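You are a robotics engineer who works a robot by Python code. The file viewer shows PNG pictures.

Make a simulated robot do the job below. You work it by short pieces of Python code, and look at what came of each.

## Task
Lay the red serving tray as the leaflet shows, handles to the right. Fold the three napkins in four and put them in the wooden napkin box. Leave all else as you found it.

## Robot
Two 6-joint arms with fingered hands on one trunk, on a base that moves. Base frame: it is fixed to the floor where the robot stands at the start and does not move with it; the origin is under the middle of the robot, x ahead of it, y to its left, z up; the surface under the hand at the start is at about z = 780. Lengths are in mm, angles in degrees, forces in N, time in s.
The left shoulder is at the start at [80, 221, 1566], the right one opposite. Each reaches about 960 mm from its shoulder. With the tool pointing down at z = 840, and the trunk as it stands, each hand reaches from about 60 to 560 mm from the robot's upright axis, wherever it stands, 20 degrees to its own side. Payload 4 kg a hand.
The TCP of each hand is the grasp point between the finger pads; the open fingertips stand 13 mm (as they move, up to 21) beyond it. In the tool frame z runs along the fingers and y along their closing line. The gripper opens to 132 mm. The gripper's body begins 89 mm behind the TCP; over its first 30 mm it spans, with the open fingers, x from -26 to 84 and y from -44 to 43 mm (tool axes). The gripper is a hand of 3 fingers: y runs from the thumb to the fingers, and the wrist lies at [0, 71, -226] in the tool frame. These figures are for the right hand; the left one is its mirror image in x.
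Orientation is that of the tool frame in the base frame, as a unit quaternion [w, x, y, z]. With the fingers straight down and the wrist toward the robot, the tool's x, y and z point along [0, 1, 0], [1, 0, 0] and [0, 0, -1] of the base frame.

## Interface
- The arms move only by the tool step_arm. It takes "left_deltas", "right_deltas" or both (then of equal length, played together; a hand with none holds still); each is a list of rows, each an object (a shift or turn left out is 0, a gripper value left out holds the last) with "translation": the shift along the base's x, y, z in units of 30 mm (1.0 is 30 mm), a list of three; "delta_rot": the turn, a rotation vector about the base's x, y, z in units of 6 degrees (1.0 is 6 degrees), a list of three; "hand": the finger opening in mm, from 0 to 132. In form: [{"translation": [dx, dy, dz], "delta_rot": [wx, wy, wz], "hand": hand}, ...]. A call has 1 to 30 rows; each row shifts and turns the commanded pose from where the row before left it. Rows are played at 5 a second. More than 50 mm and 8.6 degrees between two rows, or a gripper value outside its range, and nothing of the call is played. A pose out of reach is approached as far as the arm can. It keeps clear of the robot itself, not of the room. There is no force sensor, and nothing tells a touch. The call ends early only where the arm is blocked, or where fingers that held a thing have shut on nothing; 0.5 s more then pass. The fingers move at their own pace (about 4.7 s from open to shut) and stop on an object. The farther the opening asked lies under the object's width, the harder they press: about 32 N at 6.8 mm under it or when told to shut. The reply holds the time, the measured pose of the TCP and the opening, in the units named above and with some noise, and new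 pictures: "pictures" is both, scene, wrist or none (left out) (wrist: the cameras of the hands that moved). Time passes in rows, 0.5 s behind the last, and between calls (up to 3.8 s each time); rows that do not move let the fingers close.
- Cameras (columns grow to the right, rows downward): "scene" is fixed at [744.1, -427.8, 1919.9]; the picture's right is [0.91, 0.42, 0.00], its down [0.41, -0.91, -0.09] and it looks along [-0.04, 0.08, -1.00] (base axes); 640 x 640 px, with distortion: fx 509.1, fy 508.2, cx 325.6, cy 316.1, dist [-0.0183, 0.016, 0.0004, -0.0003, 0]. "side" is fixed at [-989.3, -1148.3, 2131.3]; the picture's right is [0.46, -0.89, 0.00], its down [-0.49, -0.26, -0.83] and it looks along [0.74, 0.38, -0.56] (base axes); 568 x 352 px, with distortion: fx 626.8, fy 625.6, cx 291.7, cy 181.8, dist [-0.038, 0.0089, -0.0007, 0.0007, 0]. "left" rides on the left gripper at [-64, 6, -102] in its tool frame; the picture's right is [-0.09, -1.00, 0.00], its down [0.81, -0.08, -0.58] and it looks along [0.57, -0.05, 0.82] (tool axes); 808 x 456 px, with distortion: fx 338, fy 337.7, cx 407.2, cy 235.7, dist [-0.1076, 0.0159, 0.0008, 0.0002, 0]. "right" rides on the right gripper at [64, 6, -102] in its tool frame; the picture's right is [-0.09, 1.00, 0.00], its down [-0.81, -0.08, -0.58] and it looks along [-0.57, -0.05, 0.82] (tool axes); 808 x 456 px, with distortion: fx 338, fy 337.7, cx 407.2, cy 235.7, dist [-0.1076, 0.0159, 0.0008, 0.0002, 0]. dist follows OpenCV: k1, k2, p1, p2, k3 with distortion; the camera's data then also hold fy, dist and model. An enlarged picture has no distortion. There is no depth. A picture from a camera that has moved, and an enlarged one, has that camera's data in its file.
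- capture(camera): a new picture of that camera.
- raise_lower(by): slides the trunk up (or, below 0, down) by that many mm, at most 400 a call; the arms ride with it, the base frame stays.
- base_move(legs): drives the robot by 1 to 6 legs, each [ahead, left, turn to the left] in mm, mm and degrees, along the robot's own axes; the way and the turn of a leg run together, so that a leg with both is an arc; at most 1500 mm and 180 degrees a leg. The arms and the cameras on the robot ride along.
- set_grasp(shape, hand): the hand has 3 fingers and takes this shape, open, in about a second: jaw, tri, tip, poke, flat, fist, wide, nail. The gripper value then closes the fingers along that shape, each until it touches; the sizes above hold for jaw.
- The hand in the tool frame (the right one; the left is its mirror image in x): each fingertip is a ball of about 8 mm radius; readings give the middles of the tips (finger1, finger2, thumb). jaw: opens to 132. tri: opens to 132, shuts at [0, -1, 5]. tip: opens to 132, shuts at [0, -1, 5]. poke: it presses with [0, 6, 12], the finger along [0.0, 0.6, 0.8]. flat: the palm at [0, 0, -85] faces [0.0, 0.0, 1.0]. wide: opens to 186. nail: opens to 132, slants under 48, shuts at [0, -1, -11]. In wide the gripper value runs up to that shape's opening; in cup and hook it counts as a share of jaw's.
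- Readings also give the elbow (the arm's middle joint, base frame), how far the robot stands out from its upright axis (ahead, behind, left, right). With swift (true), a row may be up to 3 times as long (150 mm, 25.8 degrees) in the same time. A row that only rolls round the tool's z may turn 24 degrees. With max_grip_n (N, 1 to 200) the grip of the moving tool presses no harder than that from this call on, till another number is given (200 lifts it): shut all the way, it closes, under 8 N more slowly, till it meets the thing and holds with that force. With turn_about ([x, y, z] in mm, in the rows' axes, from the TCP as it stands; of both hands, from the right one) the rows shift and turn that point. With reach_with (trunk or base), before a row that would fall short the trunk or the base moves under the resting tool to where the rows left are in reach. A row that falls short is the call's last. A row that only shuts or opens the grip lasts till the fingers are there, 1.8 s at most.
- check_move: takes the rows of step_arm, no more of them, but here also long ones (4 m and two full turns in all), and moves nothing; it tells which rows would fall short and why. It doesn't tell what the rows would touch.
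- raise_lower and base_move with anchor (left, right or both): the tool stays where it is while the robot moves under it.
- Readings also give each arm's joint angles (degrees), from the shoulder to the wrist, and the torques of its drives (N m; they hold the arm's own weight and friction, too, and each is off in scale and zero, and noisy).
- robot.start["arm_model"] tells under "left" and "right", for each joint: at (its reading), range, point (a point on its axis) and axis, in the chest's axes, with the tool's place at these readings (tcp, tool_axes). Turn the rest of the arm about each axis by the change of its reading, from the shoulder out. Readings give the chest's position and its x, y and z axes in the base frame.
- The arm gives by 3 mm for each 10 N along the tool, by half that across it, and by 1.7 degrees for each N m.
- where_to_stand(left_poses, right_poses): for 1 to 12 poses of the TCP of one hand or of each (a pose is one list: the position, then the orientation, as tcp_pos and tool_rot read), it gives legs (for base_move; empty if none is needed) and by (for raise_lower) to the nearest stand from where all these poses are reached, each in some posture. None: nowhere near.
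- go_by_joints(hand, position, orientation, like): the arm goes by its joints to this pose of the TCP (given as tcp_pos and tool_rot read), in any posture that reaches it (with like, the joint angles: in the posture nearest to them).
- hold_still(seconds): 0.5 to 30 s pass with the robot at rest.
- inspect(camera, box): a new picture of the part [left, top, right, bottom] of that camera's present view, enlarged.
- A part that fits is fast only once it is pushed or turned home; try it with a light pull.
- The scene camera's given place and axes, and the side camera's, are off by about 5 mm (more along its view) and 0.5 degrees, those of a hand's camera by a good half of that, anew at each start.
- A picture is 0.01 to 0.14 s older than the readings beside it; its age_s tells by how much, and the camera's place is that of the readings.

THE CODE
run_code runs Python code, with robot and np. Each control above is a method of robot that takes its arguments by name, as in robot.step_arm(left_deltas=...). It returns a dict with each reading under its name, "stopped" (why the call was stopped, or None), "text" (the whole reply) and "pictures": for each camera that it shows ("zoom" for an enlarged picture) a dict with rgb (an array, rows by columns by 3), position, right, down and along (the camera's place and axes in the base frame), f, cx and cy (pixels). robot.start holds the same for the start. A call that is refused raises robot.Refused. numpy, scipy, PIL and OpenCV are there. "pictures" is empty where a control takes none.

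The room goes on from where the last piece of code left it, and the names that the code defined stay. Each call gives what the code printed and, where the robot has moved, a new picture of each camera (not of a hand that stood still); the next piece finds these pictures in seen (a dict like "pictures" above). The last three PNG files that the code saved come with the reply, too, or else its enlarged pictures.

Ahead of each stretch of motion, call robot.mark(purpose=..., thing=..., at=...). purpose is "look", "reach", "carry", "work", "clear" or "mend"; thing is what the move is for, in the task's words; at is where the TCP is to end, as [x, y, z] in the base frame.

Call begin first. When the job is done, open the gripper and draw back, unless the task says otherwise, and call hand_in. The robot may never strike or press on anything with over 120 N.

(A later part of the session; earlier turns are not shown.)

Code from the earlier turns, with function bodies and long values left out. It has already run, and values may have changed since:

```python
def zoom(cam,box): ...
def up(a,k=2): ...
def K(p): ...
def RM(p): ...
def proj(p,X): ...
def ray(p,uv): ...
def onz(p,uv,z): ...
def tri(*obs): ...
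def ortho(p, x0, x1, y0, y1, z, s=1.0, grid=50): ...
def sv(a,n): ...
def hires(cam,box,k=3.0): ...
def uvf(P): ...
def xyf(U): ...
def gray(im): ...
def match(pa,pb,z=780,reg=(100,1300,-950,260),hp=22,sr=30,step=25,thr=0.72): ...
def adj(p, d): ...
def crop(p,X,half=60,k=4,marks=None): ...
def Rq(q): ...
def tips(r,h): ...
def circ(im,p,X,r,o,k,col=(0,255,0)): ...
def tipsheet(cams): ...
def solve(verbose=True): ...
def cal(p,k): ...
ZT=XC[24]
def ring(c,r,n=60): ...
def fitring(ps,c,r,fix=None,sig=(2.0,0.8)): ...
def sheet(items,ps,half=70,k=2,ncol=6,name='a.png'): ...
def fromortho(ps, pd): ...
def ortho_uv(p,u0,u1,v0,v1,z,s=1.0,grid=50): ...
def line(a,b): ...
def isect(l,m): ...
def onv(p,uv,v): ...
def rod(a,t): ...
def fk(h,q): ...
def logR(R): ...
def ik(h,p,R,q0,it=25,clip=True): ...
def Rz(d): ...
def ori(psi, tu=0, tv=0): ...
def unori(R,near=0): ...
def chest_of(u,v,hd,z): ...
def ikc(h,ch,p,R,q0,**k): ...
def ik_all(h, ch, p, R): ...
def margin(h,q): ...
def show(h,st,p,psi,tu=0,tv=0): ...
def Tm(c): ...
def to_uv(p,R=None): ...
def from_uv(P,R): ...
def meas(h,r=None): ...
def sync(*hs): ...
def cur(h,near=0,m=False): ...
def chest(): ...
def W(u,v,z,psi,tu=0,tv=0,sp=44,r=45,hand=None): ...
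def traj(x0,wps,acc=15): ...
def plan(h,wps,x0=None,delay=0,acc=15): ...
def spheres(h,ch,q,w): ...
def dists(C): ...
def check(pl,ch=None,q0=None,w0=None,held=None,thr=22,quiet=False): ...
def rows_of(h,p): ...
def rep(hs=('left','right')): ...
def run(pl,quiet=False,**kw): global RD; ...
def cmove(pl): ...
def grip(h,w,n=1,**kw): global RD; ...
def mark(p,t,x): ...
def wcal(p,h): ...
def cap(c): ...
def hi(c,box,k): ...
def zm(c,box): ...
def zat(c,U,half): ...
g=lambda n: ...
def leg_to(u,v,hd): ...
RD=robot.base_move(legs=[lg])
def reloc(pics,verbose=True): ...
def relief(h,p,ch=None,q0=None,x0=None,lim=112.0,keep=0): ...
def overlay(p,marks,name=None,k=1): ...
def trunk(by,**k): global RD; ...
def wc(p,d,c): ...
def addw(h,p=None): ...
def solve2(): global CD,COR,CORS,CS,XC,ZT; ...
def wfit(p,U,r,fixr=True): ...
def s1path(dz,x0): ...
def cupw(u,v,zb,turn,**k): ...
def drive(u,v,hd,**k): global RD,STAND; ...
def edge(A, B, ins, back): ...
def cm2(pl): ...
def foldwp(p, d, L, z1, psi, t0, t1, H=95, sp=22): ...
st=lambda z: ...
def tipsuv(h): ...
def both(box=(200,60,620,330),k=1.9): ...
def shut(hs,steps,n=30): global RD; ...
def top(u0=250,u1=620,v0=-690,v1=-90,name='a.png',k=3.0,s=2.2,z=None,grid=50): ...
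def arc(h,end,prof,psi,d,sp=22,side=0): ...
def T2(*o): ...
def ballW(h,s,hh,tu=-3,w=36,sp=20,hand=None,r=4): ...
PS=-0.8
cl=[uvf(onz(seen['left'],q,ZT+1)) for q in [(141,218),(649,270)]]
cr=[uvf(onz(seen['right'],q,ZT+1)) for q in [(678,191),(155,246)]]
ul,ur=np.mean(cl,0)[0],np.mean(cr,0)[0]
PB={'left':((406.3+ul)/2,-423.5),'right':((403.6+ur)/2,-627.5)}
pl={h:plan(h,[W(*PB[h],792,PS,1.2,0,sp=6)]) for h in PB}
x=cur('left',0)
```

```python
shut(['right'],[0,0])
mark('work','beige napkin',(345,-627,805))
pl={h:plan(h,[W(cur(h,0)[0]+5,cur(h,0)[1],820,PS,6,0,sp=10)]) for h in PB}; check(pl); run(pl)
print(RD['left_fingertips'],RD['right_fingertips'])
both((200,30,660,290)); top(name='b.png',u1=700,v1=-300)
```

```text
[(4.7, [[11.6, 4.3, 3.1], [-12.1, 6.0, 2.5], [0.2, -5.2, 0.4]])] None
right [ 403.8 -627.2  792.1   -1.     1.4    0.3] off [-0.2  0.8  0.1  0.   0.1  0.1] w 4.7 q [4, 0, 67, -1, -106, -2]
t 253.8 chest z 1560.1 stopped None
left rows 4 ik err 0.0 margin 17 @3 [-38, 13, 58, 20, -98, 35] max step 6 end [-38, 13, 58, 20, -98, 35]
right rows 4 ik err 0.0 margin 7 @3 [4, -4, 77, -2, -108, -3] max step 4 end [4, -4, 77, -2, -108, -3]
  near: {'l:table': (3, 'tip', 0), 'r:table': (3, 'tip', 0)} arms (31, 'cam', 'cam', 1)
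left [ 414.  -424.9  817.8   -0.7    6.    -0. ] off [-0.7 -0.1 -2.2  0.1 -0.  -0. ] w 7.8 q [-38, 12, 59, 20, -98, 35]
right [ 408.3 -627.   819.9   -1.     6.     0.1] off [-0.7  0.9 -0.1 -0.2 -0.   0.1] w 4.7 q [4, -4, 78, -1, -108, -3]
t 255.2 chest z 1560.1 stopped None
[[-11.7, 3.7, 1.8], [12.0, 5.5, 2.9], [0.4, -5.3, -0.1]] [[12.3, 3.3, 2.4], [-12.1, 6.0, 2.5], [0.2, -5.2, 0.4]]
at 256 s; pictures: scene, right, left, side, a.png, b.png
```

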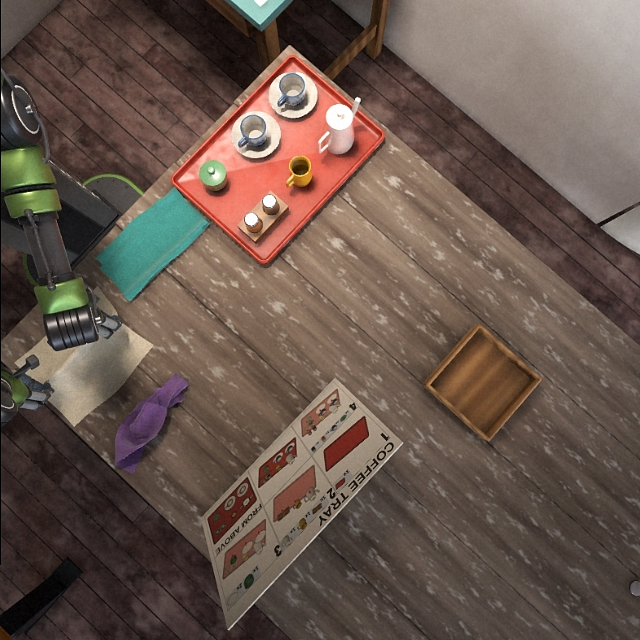

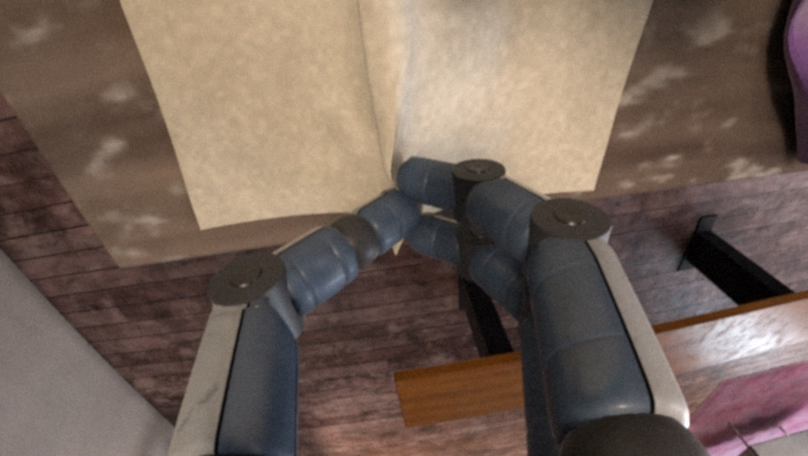

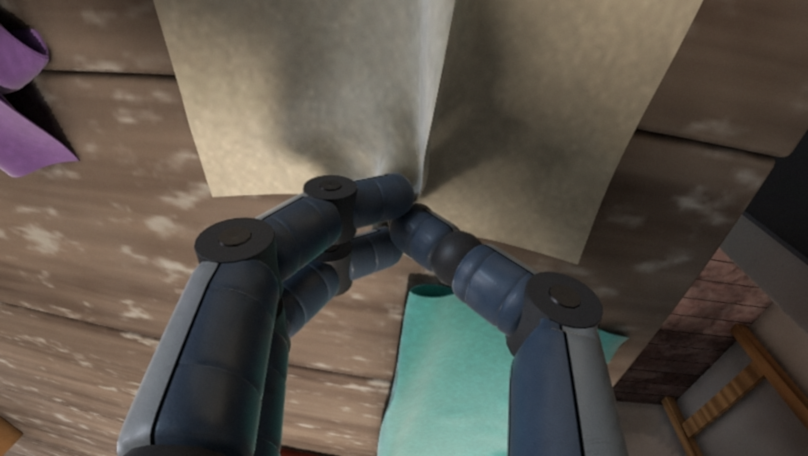

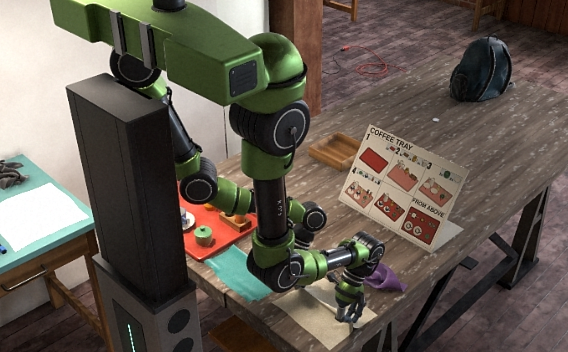

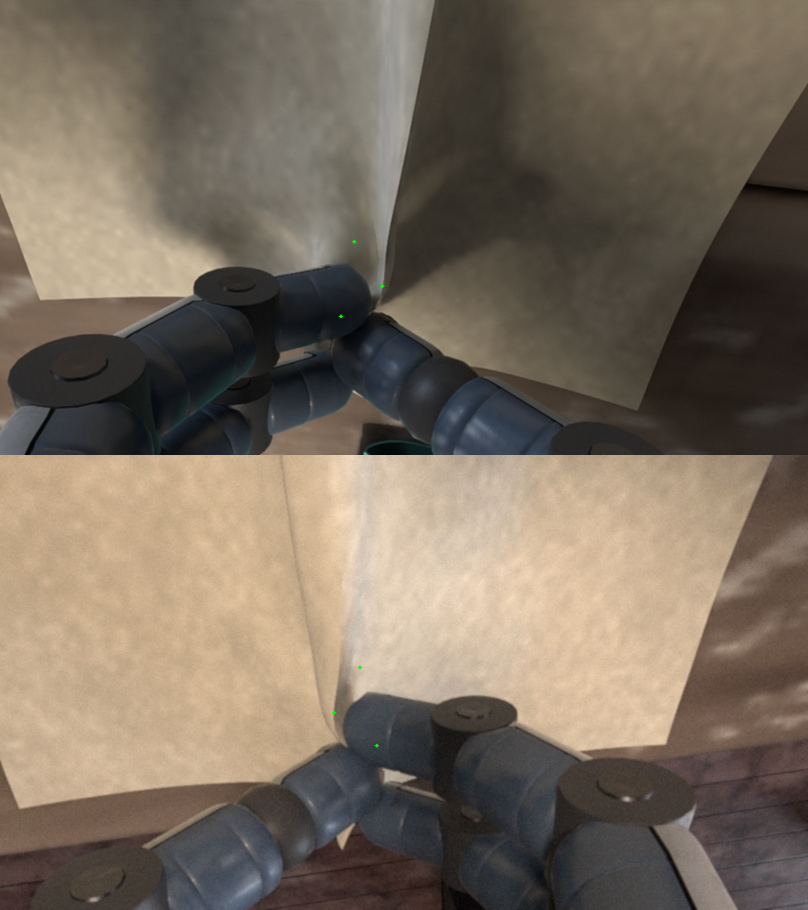

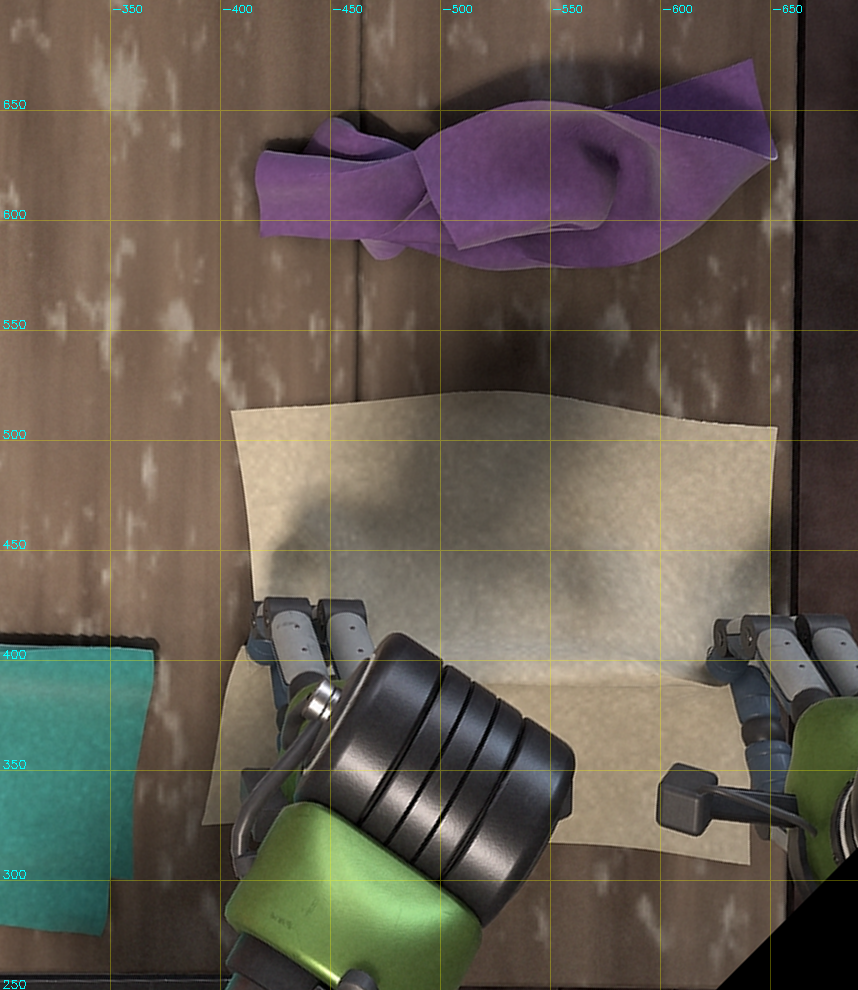

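```python
VB={'left':-422.5,'right':-626.5}
pl={h:plan(h,[W(450,VB[h],880,PS,16,0,sp=26,r=30),W(488+(1.5 if h=='left' else -1.5),VB[h],918,PS,22,0,sp=22)]) for h in PB}; check(pl); cm2(pl); run(pl)
p=zat('side',(480,-525,860),45); sv(p['rgb'],'c.png'); top(name='b.png',u1=700,v1=-300)
```

```text
left rows 8 ik err 0.0 margin 11 @7 [-37, 8, 81, 11, -104, 37] max step 6 end [-37, 8, 81, 11, -104, 37]
right rows 8 ik err 0.0 margin 6 @7 [4, -6, 97, -1, -109, -3] max step 5 end [4, -6, 97, -1, -109, -3]
  near: {} arms (31, 'cam', 'cam', 0)
every row is in reach
left fingertips at the last pose, as now bent (base frame): [[345.0, -558.0, 915.0], [355.0, -536.0, 915.0], [340.0, -544.0, 914.0]]
right fingertips at the last pose, as now bent (base frame): [[291.0, -730.0, 917.0], [286.0, -754.0, 917.0], [279.0, -739.0, 915.0]]
left [ 488.2 -422.4  915.7   -0.9   21.8    0. ] off [-1.3  0.1 -2.3 -0.1 -0.2  0. ] w 7.4 q [-37, 8, 82, 11, -104, 37]
right [ 485.4 -625.2  917.1   -0.9   21.8    0. ] off [-1.1  1.3 -0.9 -0.1 -0.2  0. ] w 4.7 q [3, -6, 98, 0, -110, -2]
t 261.7 chest z 1560.1 stopped None
at 262 s; pictures: scene, right, left, side, c.png, b.png
```

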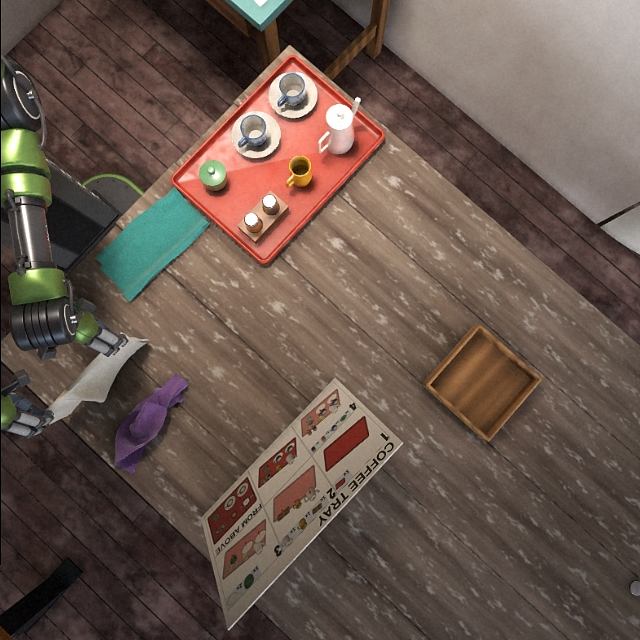

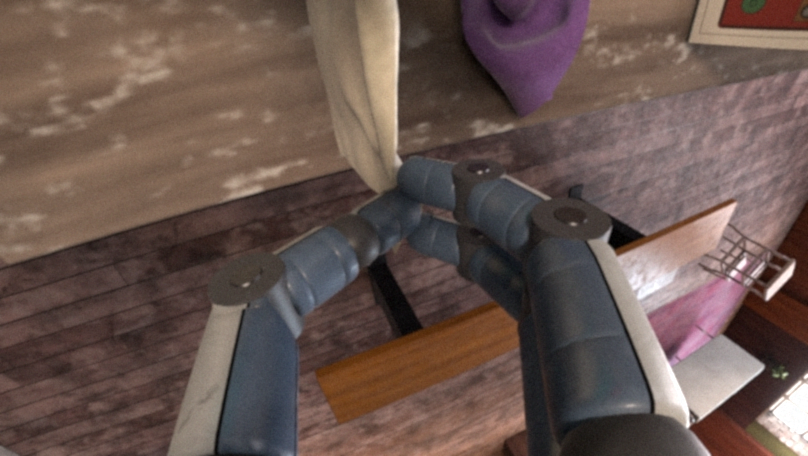

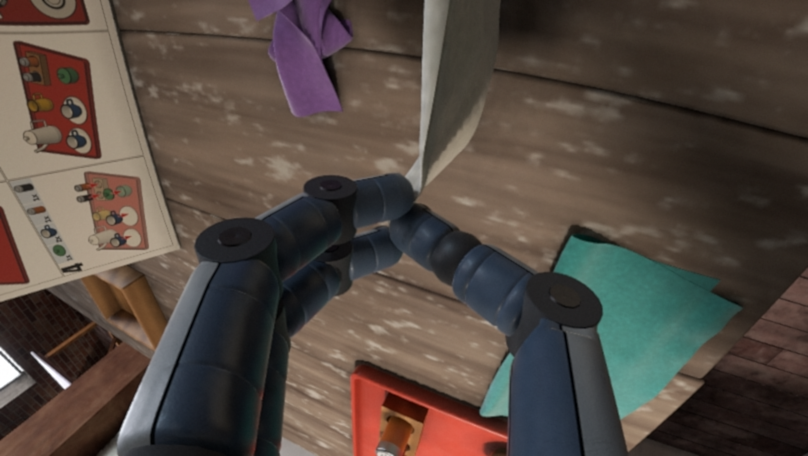

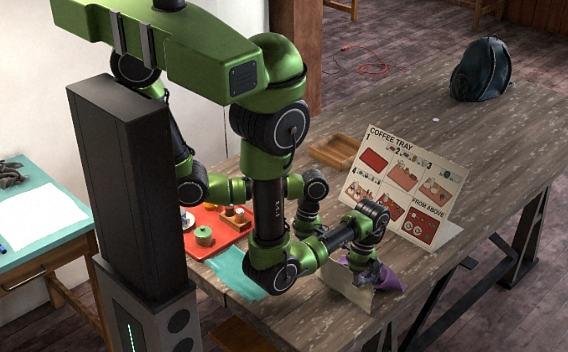

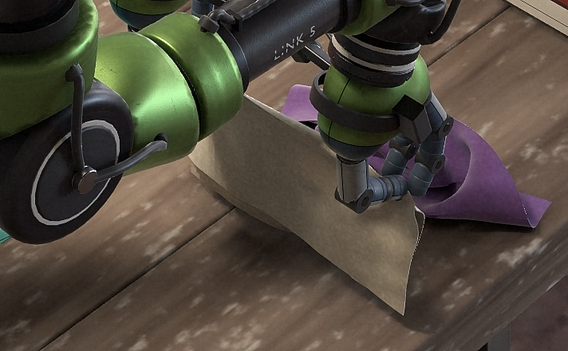

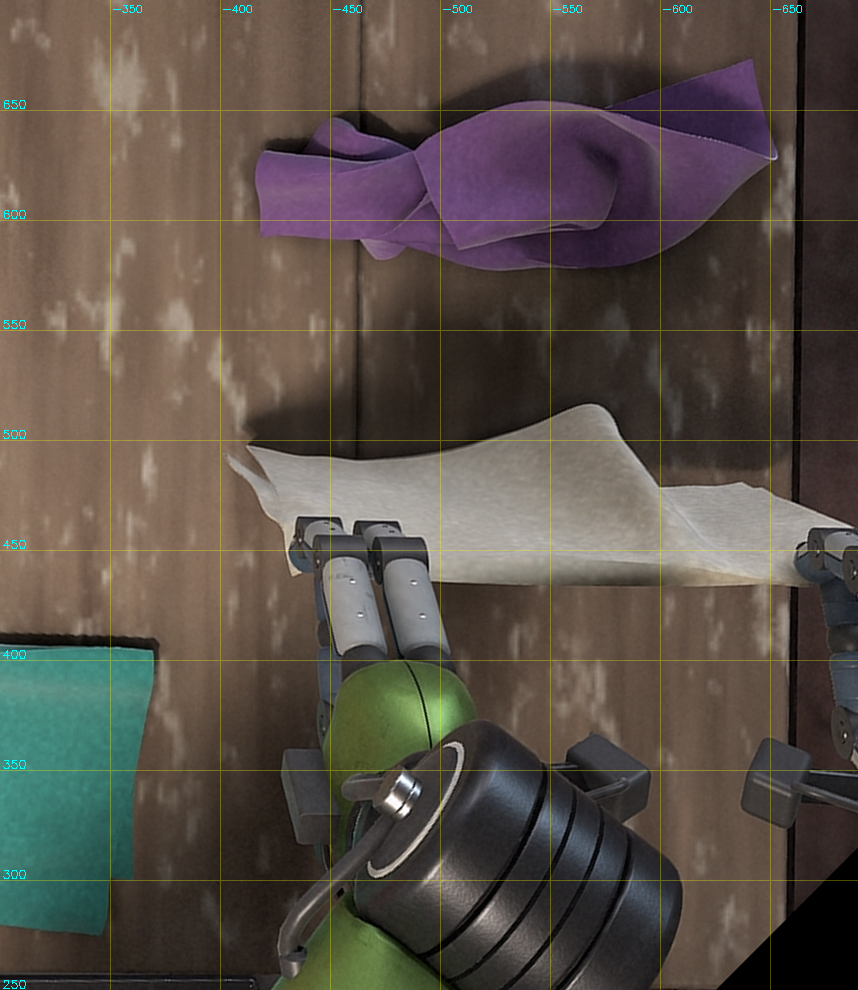

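```python
VB={'left':-421,'right':-627.5}
def lay1(h):
    k=1.0 if h=='left' else -1.0; tv=0 if h=='left' else -2
    return plan(h,[W(452+k,VB[h]-3*0,899,PS,24,0,sp=14,r=10),W(362+k,VB[h],820,PS,34,tv,sp=18,r=12),W(342+k,VB[h],806,PS,36,tv,sp=10)])
pl={h:lay1(h) for h in PB}; check(pl); cm2(pl); run(pl)
both((200,0,660,260)); top(name='b.png',u1=700,v1=-300)
```

```text
left rows 14 ik err 0.0 margin 12 @0 [-37, 7, 82, 10, -103, 38] max step 3 end [-61, -8, 78, 3, -72, 59]
right rows 13 ik err 0.0 margin 7 @0 [4, -7, 98, -1, -108, -3] max step 5 end [6, -29, 93, -2, -68, -3]
  near: {'l:table': (6, 'tip', 13), 'r:table': (6, 'tip', 12)} arms (31, 'cam', 'cam', 12)
every row is in reach
left fingertips at the last pose, as now bent (base frame): [[205.0, -514.0, 804.0], [215.0, -492.0, 805.0], [201.0, -500.0, 801.0]]
right fingertips at the last pose, as now bent (base frame): [[152.0, -689.0, 805.0], [145.0, -712.0, 807.0], [140.0, -698.0, 802.0]]
left [ 342.  -422.   804.9   -0.6   36.2    0.1] off [-1.  -1.  -1.1  0.2  0.2  0.1] w 7.1 q [-61, -8, 78, 3, -72, 60]
right [ 341.  -626.1  806.    -0.6   36.1   -2. ] off [0.  1.4 0.  0.2 0.1 0. ] w 4.7 q [5, -29, 93, -2, -68, -2]
t 269.1 chest z 1560.1 stopped None
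at 270 s; pictures: scene, right, left, side, a.png, b.png
```

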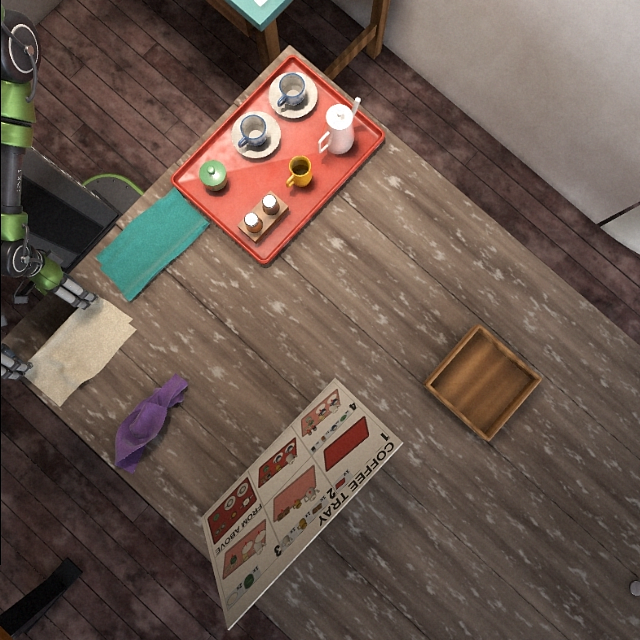

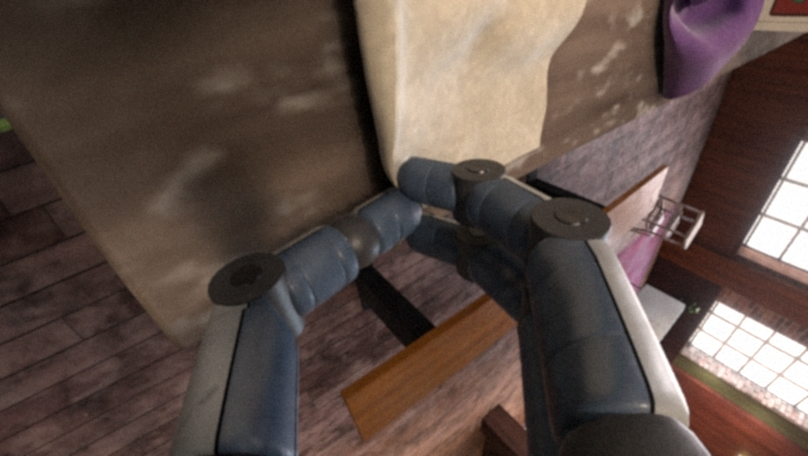

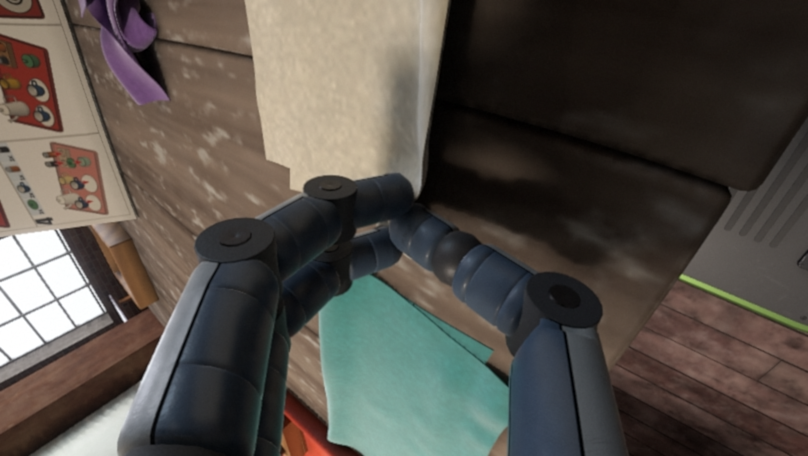

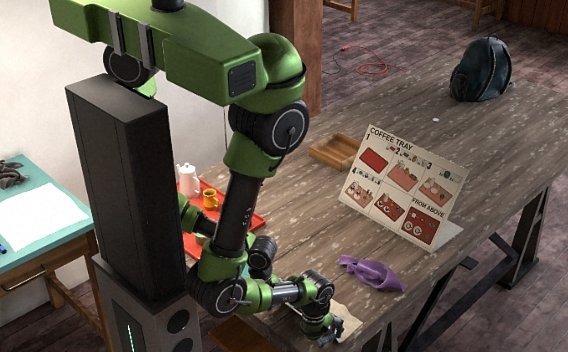

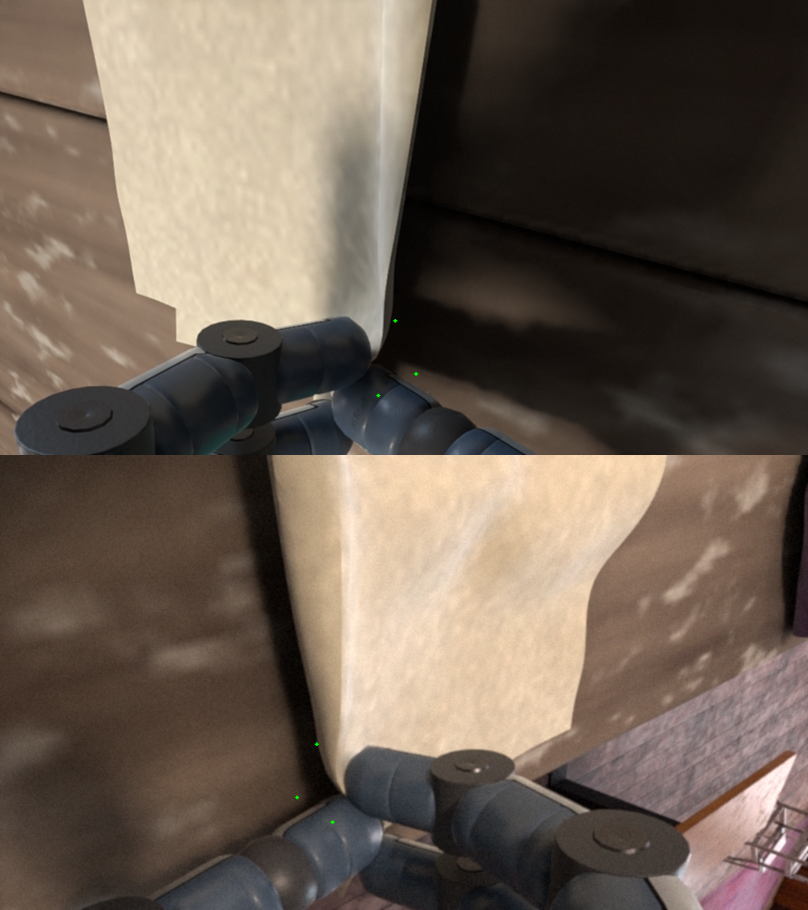

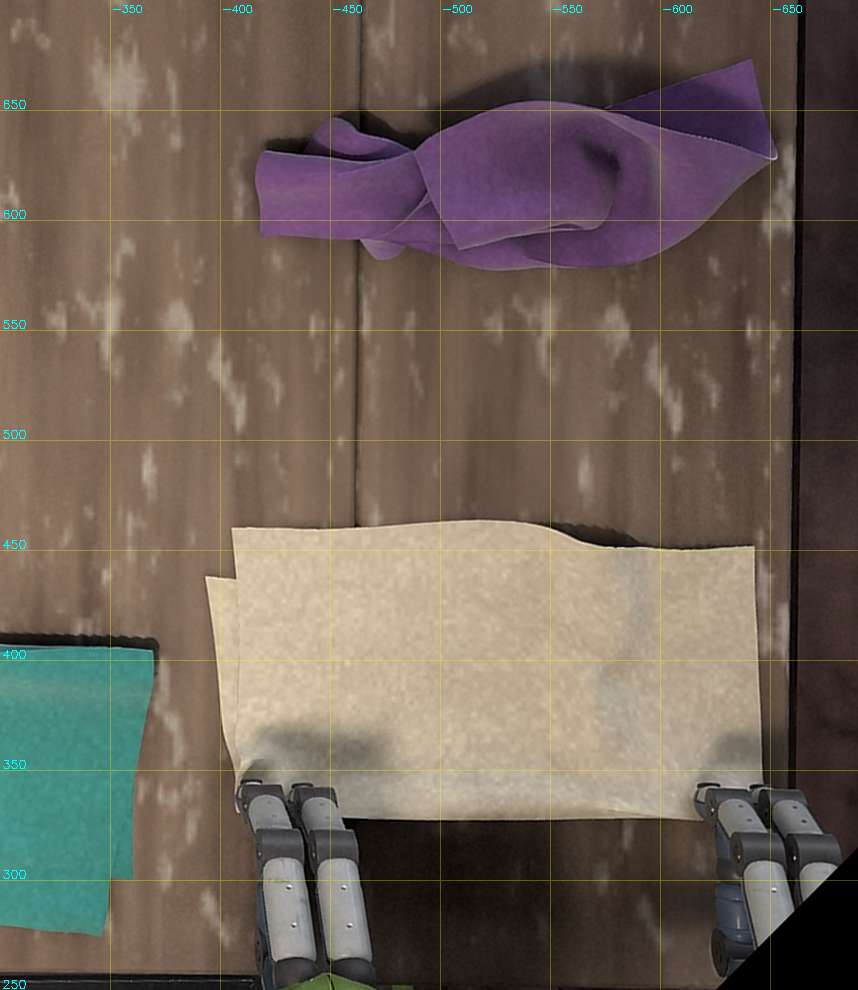

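```python
C=(48,-386,0,1560)
for h,p in (('left',(350,-239,793)),('right',(395,-522,793)),('right',(350,-239,793)),('left',(395,-522,793))):
    for psi in (90,-90):
        print(h,p,psi,[show(h,(48,-386,0,z),p,psi) for z in (1480,1560)])
print()
for h,stv in (('left',-10),('left',-120),('left',-200),('right',20)):
  for z in (1150,1250):
    for psi,tu in ((0,50),(0,65),(170,35),(-170,35)):
        print(h,stv,z,psi,tu,'|',show(h,(228,stv,0,z),(1172,13,950),psi,tu),'|',show(h,(228,stv,0,z),(1172,13,905),psi,tu),'|',show(h,(228,stv,0,z),(1055,13,842),psi,tu))
```

```text
left (350, -239, 793) 90 ['[-1, -22, 102, 40, -81, 84] m33', '[-1, -17, 83, 43, -71, 75] m43']
left (350, -239, 793) -90 ['[-33, -16, 97, -33, -103, -58] m11', '[-33, -11, 78, -32, -92, -51] m23']
right (395, -522, 793) 90 ['[-30, -10, 91, -35, -102, -61] m12', '[-30, -5, 72, -34, -90, -53] m24']
right (395, -522, 793) -90 ['[-3, -16, 96, 41, -81, 86] m33', '[-3, -11, 78, 43, -71, 77] m43']
right (350, -239, 793) 90 ['[-63, 21, 54, -18, -111, -28] m4', '-']
right (350, -239, 793) -90 ['[-53, 0, 82, 30, -52, 131] m41', '[-53, 5, 61, 38, -39, 119] m45']
left (395, -522, 793) 90 ['[-47, 3, 78, 33, -54, 124] m47', '[-47, 9, 56, 41, -42, 111] m39']
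left (395, -522, 793) -90 ['[-58, 24, 48, -21, -107, -32] m7', '-']

left -10 1150 0 50 | - | - | [-18, 52, 59, -3, -102, 17] m13
left -10 1150 0 65 | [-16, 79, 17, -7, -71, 17] m0 | - | [-19, 42, 72, -8, -90, 17] m24
left -10 1150 170 35 | [-15, 69, 35, -17, -30, -169] m3 | [-15, 67, 31, -21, -25, -165] m7 | [-18, 39, 75, -17, -41, -169] m2
left -10 1150 -170 35 | [-17, 72, 29, -43, -35, -130] m12 | [-17, 71, 22, -51, -30, -120] m5 | [-21, 40, 73, -37, -47, -139] m33
left -10 1250 0 50 | - | - | [-18, 49, 48, -3, -88, 18] m26
left -10 1250 0 65 | - | - | [-19, 39, 61, -8, -76, 19] m38
left -10 1250 170 35 | - | - | [-18, 35, 64, -25, -28, -160] m11
left -10 1250 -170 35 | - | - | [-21, 37, 61, -49, -36, -124] m45
left -120 1150 0 50 | - | - | [-8, 48, 68, -2, -106, 8] m9
left -120 1150 0 65 | [-7, 67, 41, -3, -83, 7] m25 | [-7, 64, 38, -3, -78, 7] m22 | [-9, 38, 80, -4, -93, 8] m22
left -120 1150 170 35 | [-7, 62, 48, 0, -36, 174] m-1 | [-7, 60, 45, 0, -31, 174] m-1 | [-8, 35, 82, -2, -43, 176] m-3
left -120 1150 -170 35 | [-9, 63, 46, -24, -38, -151] m21 | [-9, 61, 44, -27, -33, -147] m25 | [-10, 35, 81, -23, -45, -153] m19
left -120 1250 0 50 | - | - | [-8, 43, 59, -1, -93, 8] m22
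left -120 1250 0 65 | [-7, 63, 31, -3, -70, 8] m15 | - | [-9, 34, 70, -4, -79, 9] m36
left -120 1250 170 35 | [-6, 58, 39, 0, -23, 174] m-1 | [-6, 59, 30, 1, -15, 173] m-1 | [-8, 31, 72, -2, -28, 176] m-4
left -120 1250 -170 35 | [-9, 59, 37, -34, -27, -139] m21 | [-9, 61, 26, -48, -20, -123] m10 | [-10, 31, 71, -32, -32, -142] m30
left -200 1150 0 50 | - | - | [-1, 47, 70, 0, -107, 1] m8
left -200 1150 0 65 | [-1, 65, 45, 0, -85, 1] m28 | [-1, 63, 42, 0, -80, 1] m26 | [-1, 37, 82, 0, -93, 1] m21
left -200 1150 170 35 | [0, 61, 50, 11, -38, 164] m8 | [0, 59, 48, 12, -33, 162] m10 | [0, 34, 84, 10, -44, 165] m6
left -200 1150 -170 35 | [-2, 61, 50, -13, -38, -161] m10 | [-2, 59, 48, -15, -33, -159] m13 | [-2, 34, 84, -12, -44, -163] m9
left -200 1250 0 50 | - | - | [-1, 42, 61, 0, -94, 1] m21
left -200 1250 0 65 | [-1, 61, 36, 0, -72, 1] m20 | [-1, 62, 26, 0, -64, 1] m10 | [-1, 32, 72, 0, -79, 1] m35
left -200 1250 170 35 | [0, 57, 42, 16, -25, 158] m13 | [0, 57, 34, 22, -18, 151] m17 | [0, 30, 73, 14, -30, 160] m11
left -200 1250 -170 35 | [-2, 57, 42, -19, -26, -154] m17 | [-2, 57, 34, -27, -19, -146] m17 | [-2, 30, 73, -17, -30, -157] m15
right 20 1150 0 50 | - | - | [-19, 53, 57, -3, -101, 18] m13
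right 20 1150 0 65 | - | - | [-20, 43, 70, -8, -90, 19] m25
right 20 1150 170 35 | [-18, 85, 1, -64, -27, -106] m-15 | - | [-22, 41, 71, -39, -47, -137] m35
right 20 1150 -170 35 | [-16, 89, -8, -54, -12, -130] m-23 | [-16, 69, 27, -24, -23, -161] m10 | [-20, 39, 74, -19, -41, -168] m4
right 20 1250 0 50 | - | - | [-19, 50, 46, -3, -87, 19] m27
right 20 1250 0 65 | - | - | [-20, 39, 59, -9, -75, 21] m39
right 20 1250 170 35 | - | - | [-22, 38, 60, -51, -36, -121] m43
right 20 1250 -170 35 | - | - | [-20, 36, 63, -28, -27, -157] m14
at 270 s; pictures: none, as the robot has not moved
```

```python
mark('clear','beige napkin',(333,-626,850))
shut(['left','right'],[14,24])
xl=cur('left',0); xr=cur('right',0)
pl={'left':plan('left',[W(xl[0]-7,xl[1],832,-1,30,0,sp=16,r=12,hand=26),W(345,-330,865,-45,12,0,sp=40,r=40,hand=36),W(352,-240,835,-95,0,0,sp=30,r=20),W(352,-237.5,812,-95,0,-1.2,sp=12)]),
    'right':plan('right',[W(xr[0]-7,xr[1],832,-1,30,-2,sp=16,r=12,hand=26),W(375,-600,880,35,14,0,sp=25,hand=36)])}
check(pl); cm2(pl)
mark('reach','teal napkin',(352,-237.5,793.5)); run(pl)
print(tipsuv('left'))
top(name='b.png',u1=700,v1=-90)
```

```text
[(23.2, [[-12.6, 20.3, 4.9], [11.9, 19.8, 5.0], [-0.8, -19.5, 4.2]]), (23.9, [[11.9, 19.5, 5.2], [-12.6, 20.7, 5.3], [0.1, -20.3, 4.4]])] None
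left [ 341.4 -420.2  804.1   -0.6   36.1    0.2] off [-1.6  0.8 -1.9  0.2  0.1  0.2] w 23.2 q [-61, -8, 78, 3, -72, 60]
right [ 340.9 -627.2  805.9   -0.7   36.1   -2.2] off [-0.1  0.3 -0.1  0.1  0.1 -0.2] w 23.9 q [5, -29, 93, -2, -68, -3]
t 270.9 chest z 1560.1 stopped None
left rows 22 ik err 0.0 margin 2 @10 [-43, -9, 90, -12, -113, -6] max step 9 end [-32, -13, 84, -34, -91, -58]
right rows 13 ik err 0.0 margin 9 @12 [-10, -18, 101, -18, -106, -23] max step 5 end [-10, -18, 101, -18, -106, -23]
  near: {'l:table': (5, 'tip', 0), 'r:table': (5, 'tip', 0)} arms (31, 'cam', 'cam', 0)
every row is in reach
left fingertips at the last pose, as now bent (base frame): [[248.0, -343.0, 805.0], [271.0, -352.0, 805.0], [274.0, -310.0, 805.0]]
right fingertips at the last pose, as now bent (base frame): [[201.0, -665.0, 877.0], [208.0, -688.0, 880.0], [166.0, -689.0, 871.0]]
left [ 350.4 -236.5  809.7  -95.2   -0.    -1. ] off [-1.6  1.  -2.3 -0.2 -0.   0.2] w 34.1 q [-32, -14, 84, -34, -90, -57]
right [ 374.6 -599.1  879.7   35.    14.    -0.1] off [-0.4  0.9 -0.3 -0.  -0.  -0.1] w 35.6 q [-11, -18, 101, -18, -106, -22]
t 275.8 chest z 1560.1 stopped None
[[ 336.5 -261.4  805.4]
 [ 359.8 -263.9  804.1]
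 [ 352.7 -210.2  803.6]]
at 276 s; pictures: scene, right, left, side, b.png
```

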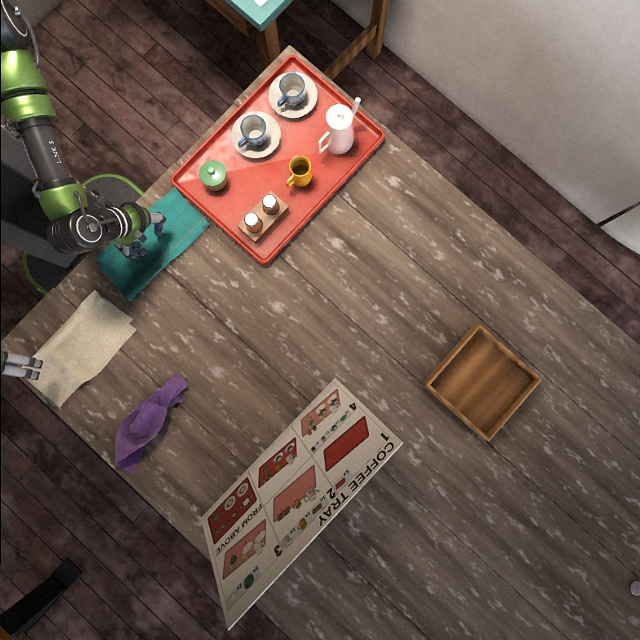

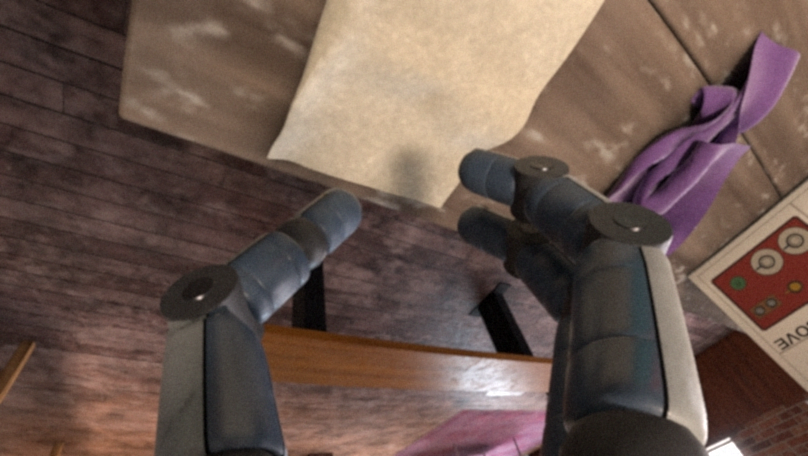

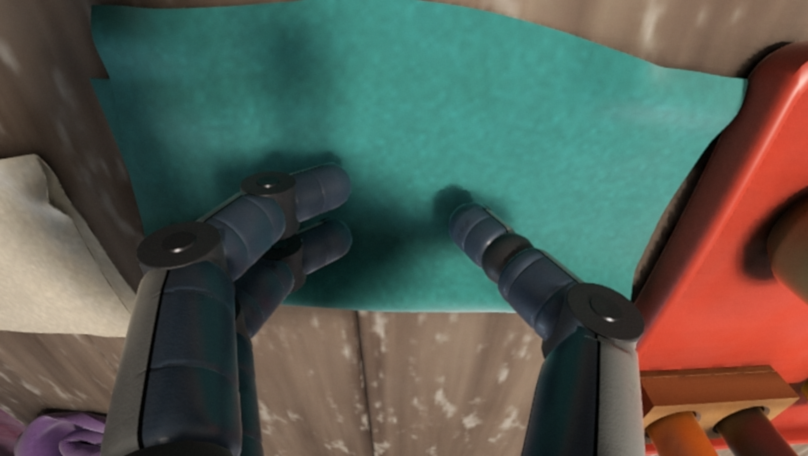

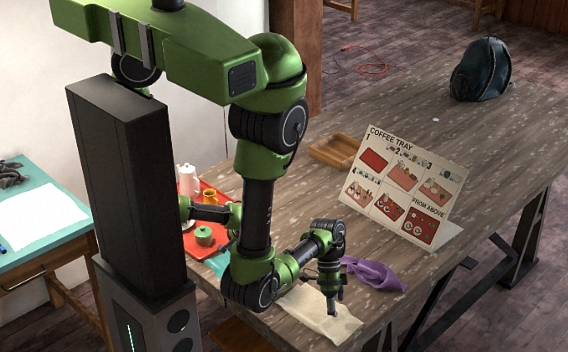

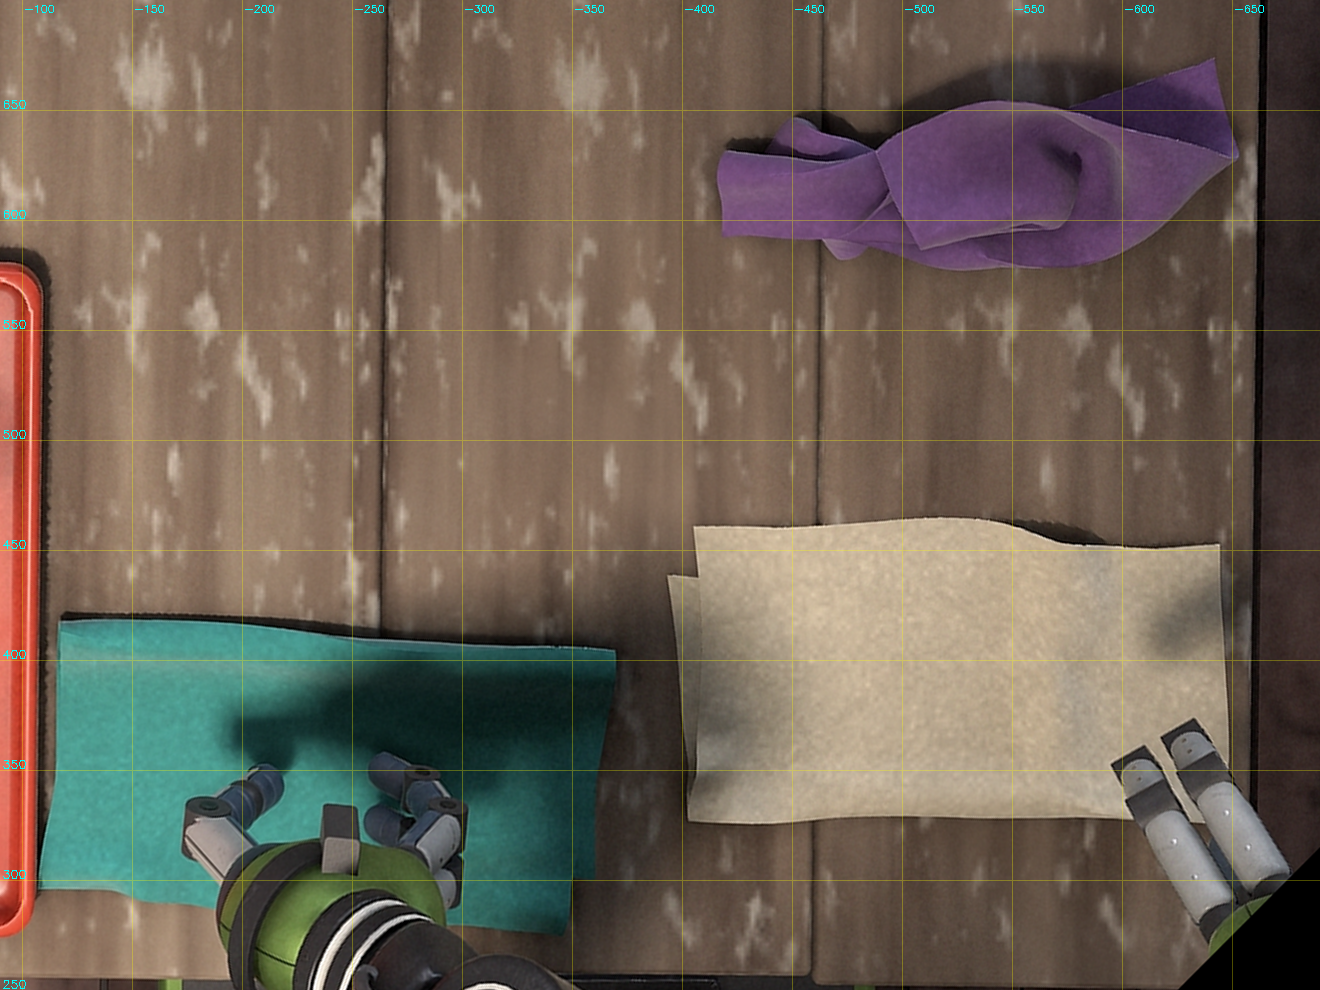

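```python
sync()
run({'left':plan('left',[W(352.5,-237.5,800,-95,0,-0.6,sp=8,r=1),W(352.5,-237.5,793.2,-95,0,-0.6,sp=4)])})
print(tipsuv('left'))
shut(['left'],[27,20,13,0,0])
sv(zm('left',(200,0,660,260))['rgb'],'c.png')
if not RD['stopped']:
    mark('work','teal napkin',(352,-237.5,930))
    run({'left':plan('left',[W(352.5,-237.5,830,-95,0,0,sp=8)])})
    print(RD['left_fingertips'])
    top(name='b.png',u1=500,v0=-420,v1=-90,s=3)
```

```text
left [ 352.8 -237.7  795.3  -94.6    0.1   -0.7] off [ 0.3 -0.2  2.1  0.4  0.1 -0.1] w 34.7 q [-32, -12, 80, -34, -89, -55]
t 277.0 chest z 1560.2 stopped None
[[ 339.2 -262.7  790.8]
 [ 362.6 -265.   789.5]
 [ 354.4 -211.2  791.2]]
[(6.8, [[-11.4, 3.8, 1.3], [12.7, 2.8, 1.9], [-0.9, -3.2, -0.2]])] None
left [ 352.5 -237.9  793.8  -94.6   -0.1   -1.1] off [-0.  -0.4  0.6  0.4 -0.1 -0.5] w 6.8 q [-32, -12, 80, -34, -88, -55]
t 279.3 chest z 1560.1 stopped None
left [ 352.  -237.8  830.2  -94.7   -0.1   -0.4] off [-0.5 -0.3  0.2  0.3 -0.1 -0.4] w 5.6 q [-33, -14, 88, -34, -94, -59]
t 281.0 chest z 1560.1 stopped None
[[-11.4, 3.8, 1.3], [12.7, 1.4, 1.6], [-0.5, -2.1, -0.9]]
at 281 s; pictures: scene, left, side, c.png, b.png
```

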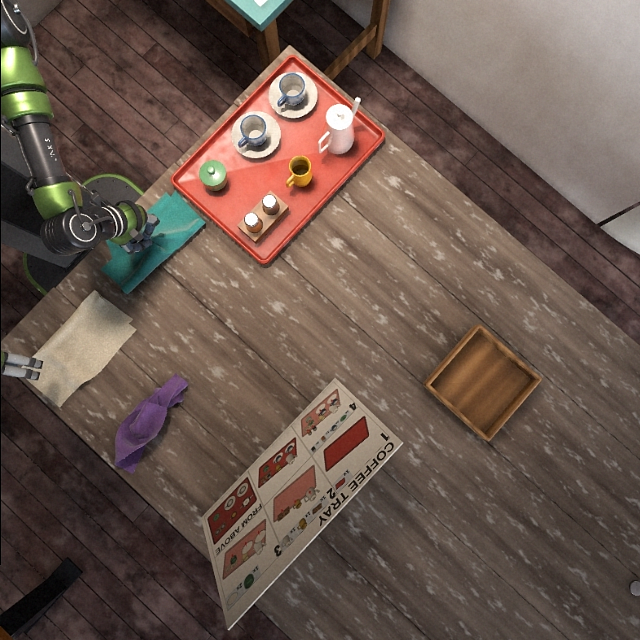

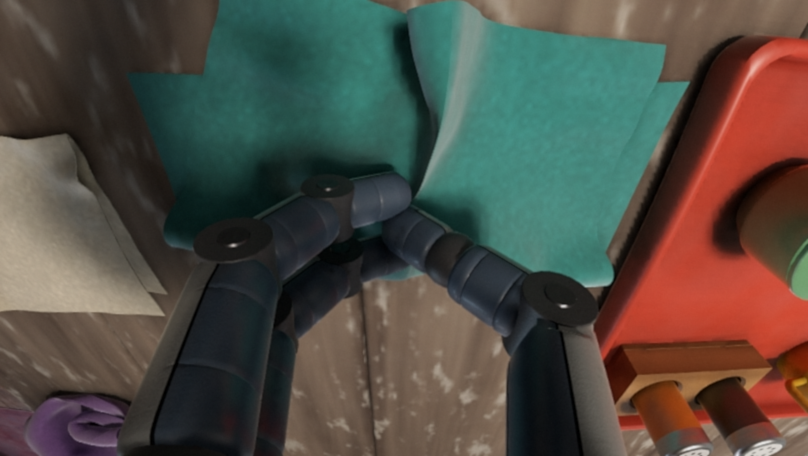

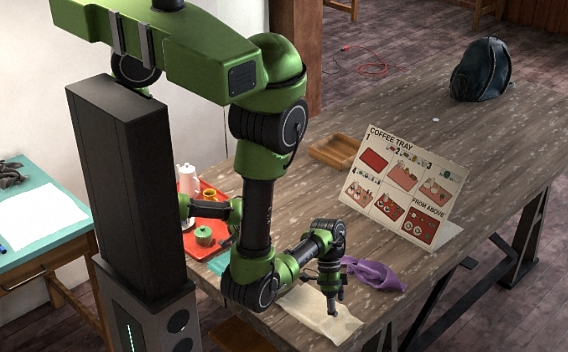

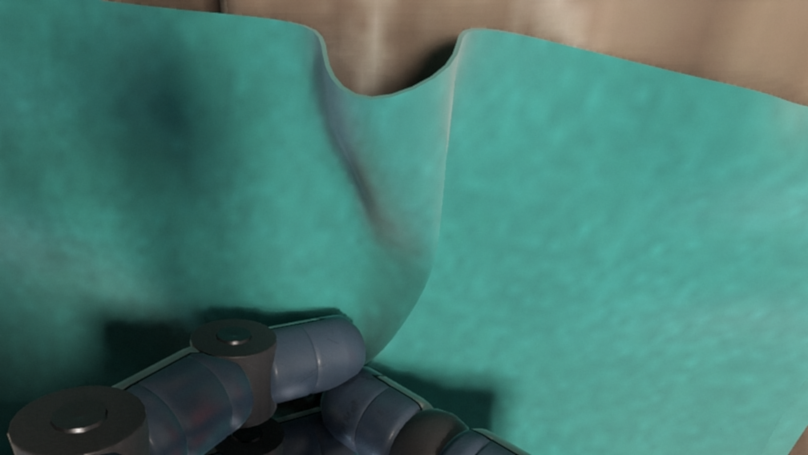

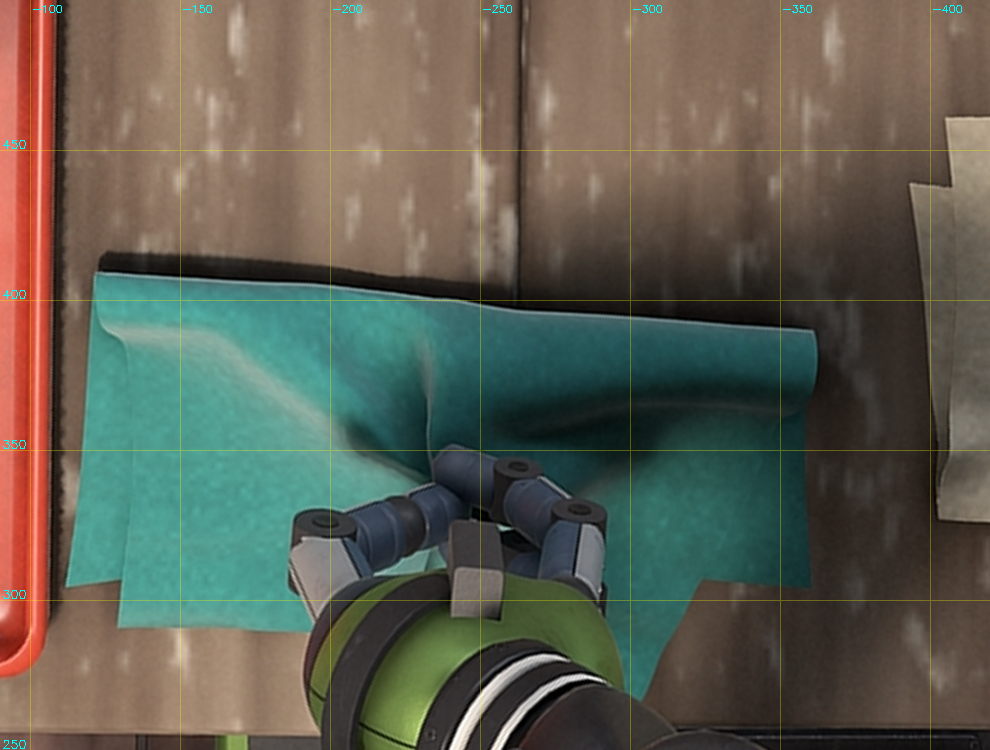

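```python
p=zat('side',(352,-240,800),35); sv(p['rgb'],'a.png'); sv(zm('left',(100,0,720,350))['rgb'],'b.png'); sv(zat('scene',(340,-240,790),90)['rgb'],'c.png')
```

```text
at 281 s; pictures: a.png, b.png, c.png
```

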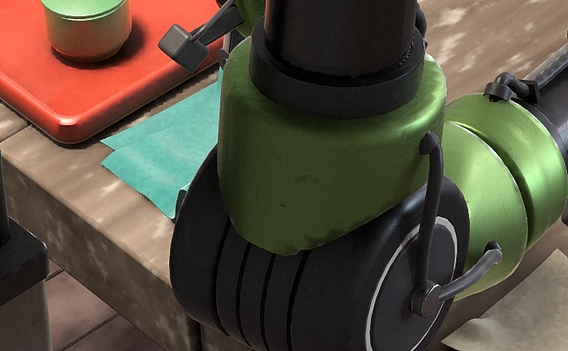

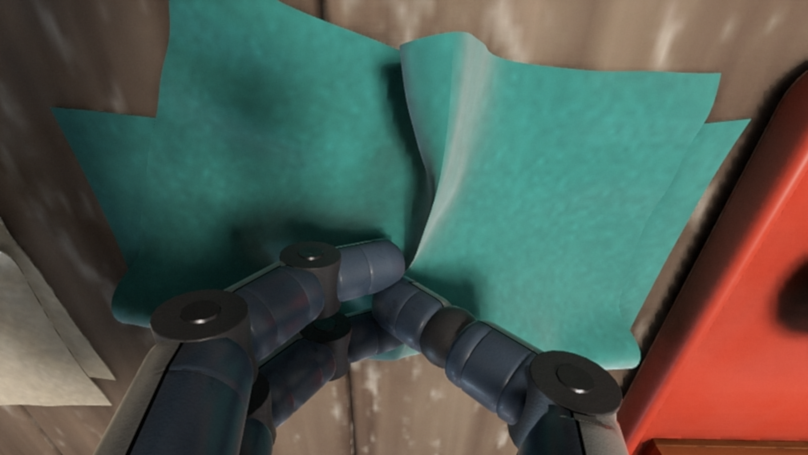

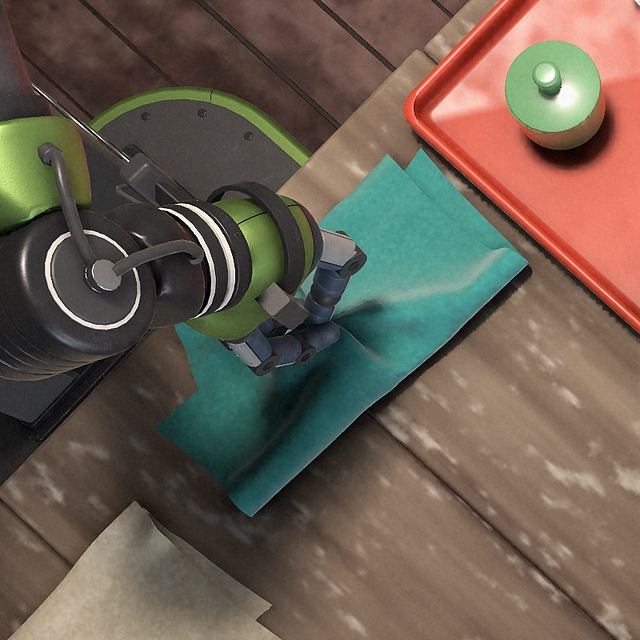

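```python
mark('mend','teal napkin',(364,-238,795))
run({'left':plan('left',[W(364,-238.5,800,-95,0,-0.6,sp=10,r=2),W(364,-238.5,794.8,-95,0,-0.6,sp=4)])})
shut(['left'],[20,36,50])
run({'left':plan('left',[W(364,-238,815,-95,0,0,sp=12,r=8),W(358,-200,850,-60,6,0,sp=25,hand=56)])})
top(name='b.png',u1=500,v0=-420,v1=-90,s=3)
```

```text
left [ 364.2 -238.7  795.7  -94.7    0.1   -0.7] off [ 0.2 -0.2  0.9  0.3  0.1 -0.1] w 5.6 q [-31, -10, 79, -35, -88, -56]
t 282.5 chest z 1560.1 stopped None
[(49.6, [[-11.1, 33.1, 4.3], [12.3, 32.8, 5.2], [-0.1, -33.5, 3.9]])] None
left [ 364.1 -238.6  795.5  -94.7    0.1   -0.7] off [ 0.1 -0.1  0.7  0.3  0.1 -0.1] w 49.6 q [-31, -11, 79, -35, -88, -56]
t 284.7 chest z 1560.1 stopped None
left [ 358.5 -200.3  850.2  -59.6    6.1   -0.3] off [ 0.5 -0.3  0.2  0.4  0.1 -0.3] w 55.2 q [-21, -16, 93, -26, -104, -37]
t 287.5 chest z 1560.1 stopped None
at 288 s; pictures: scene, left, side, b.png
```

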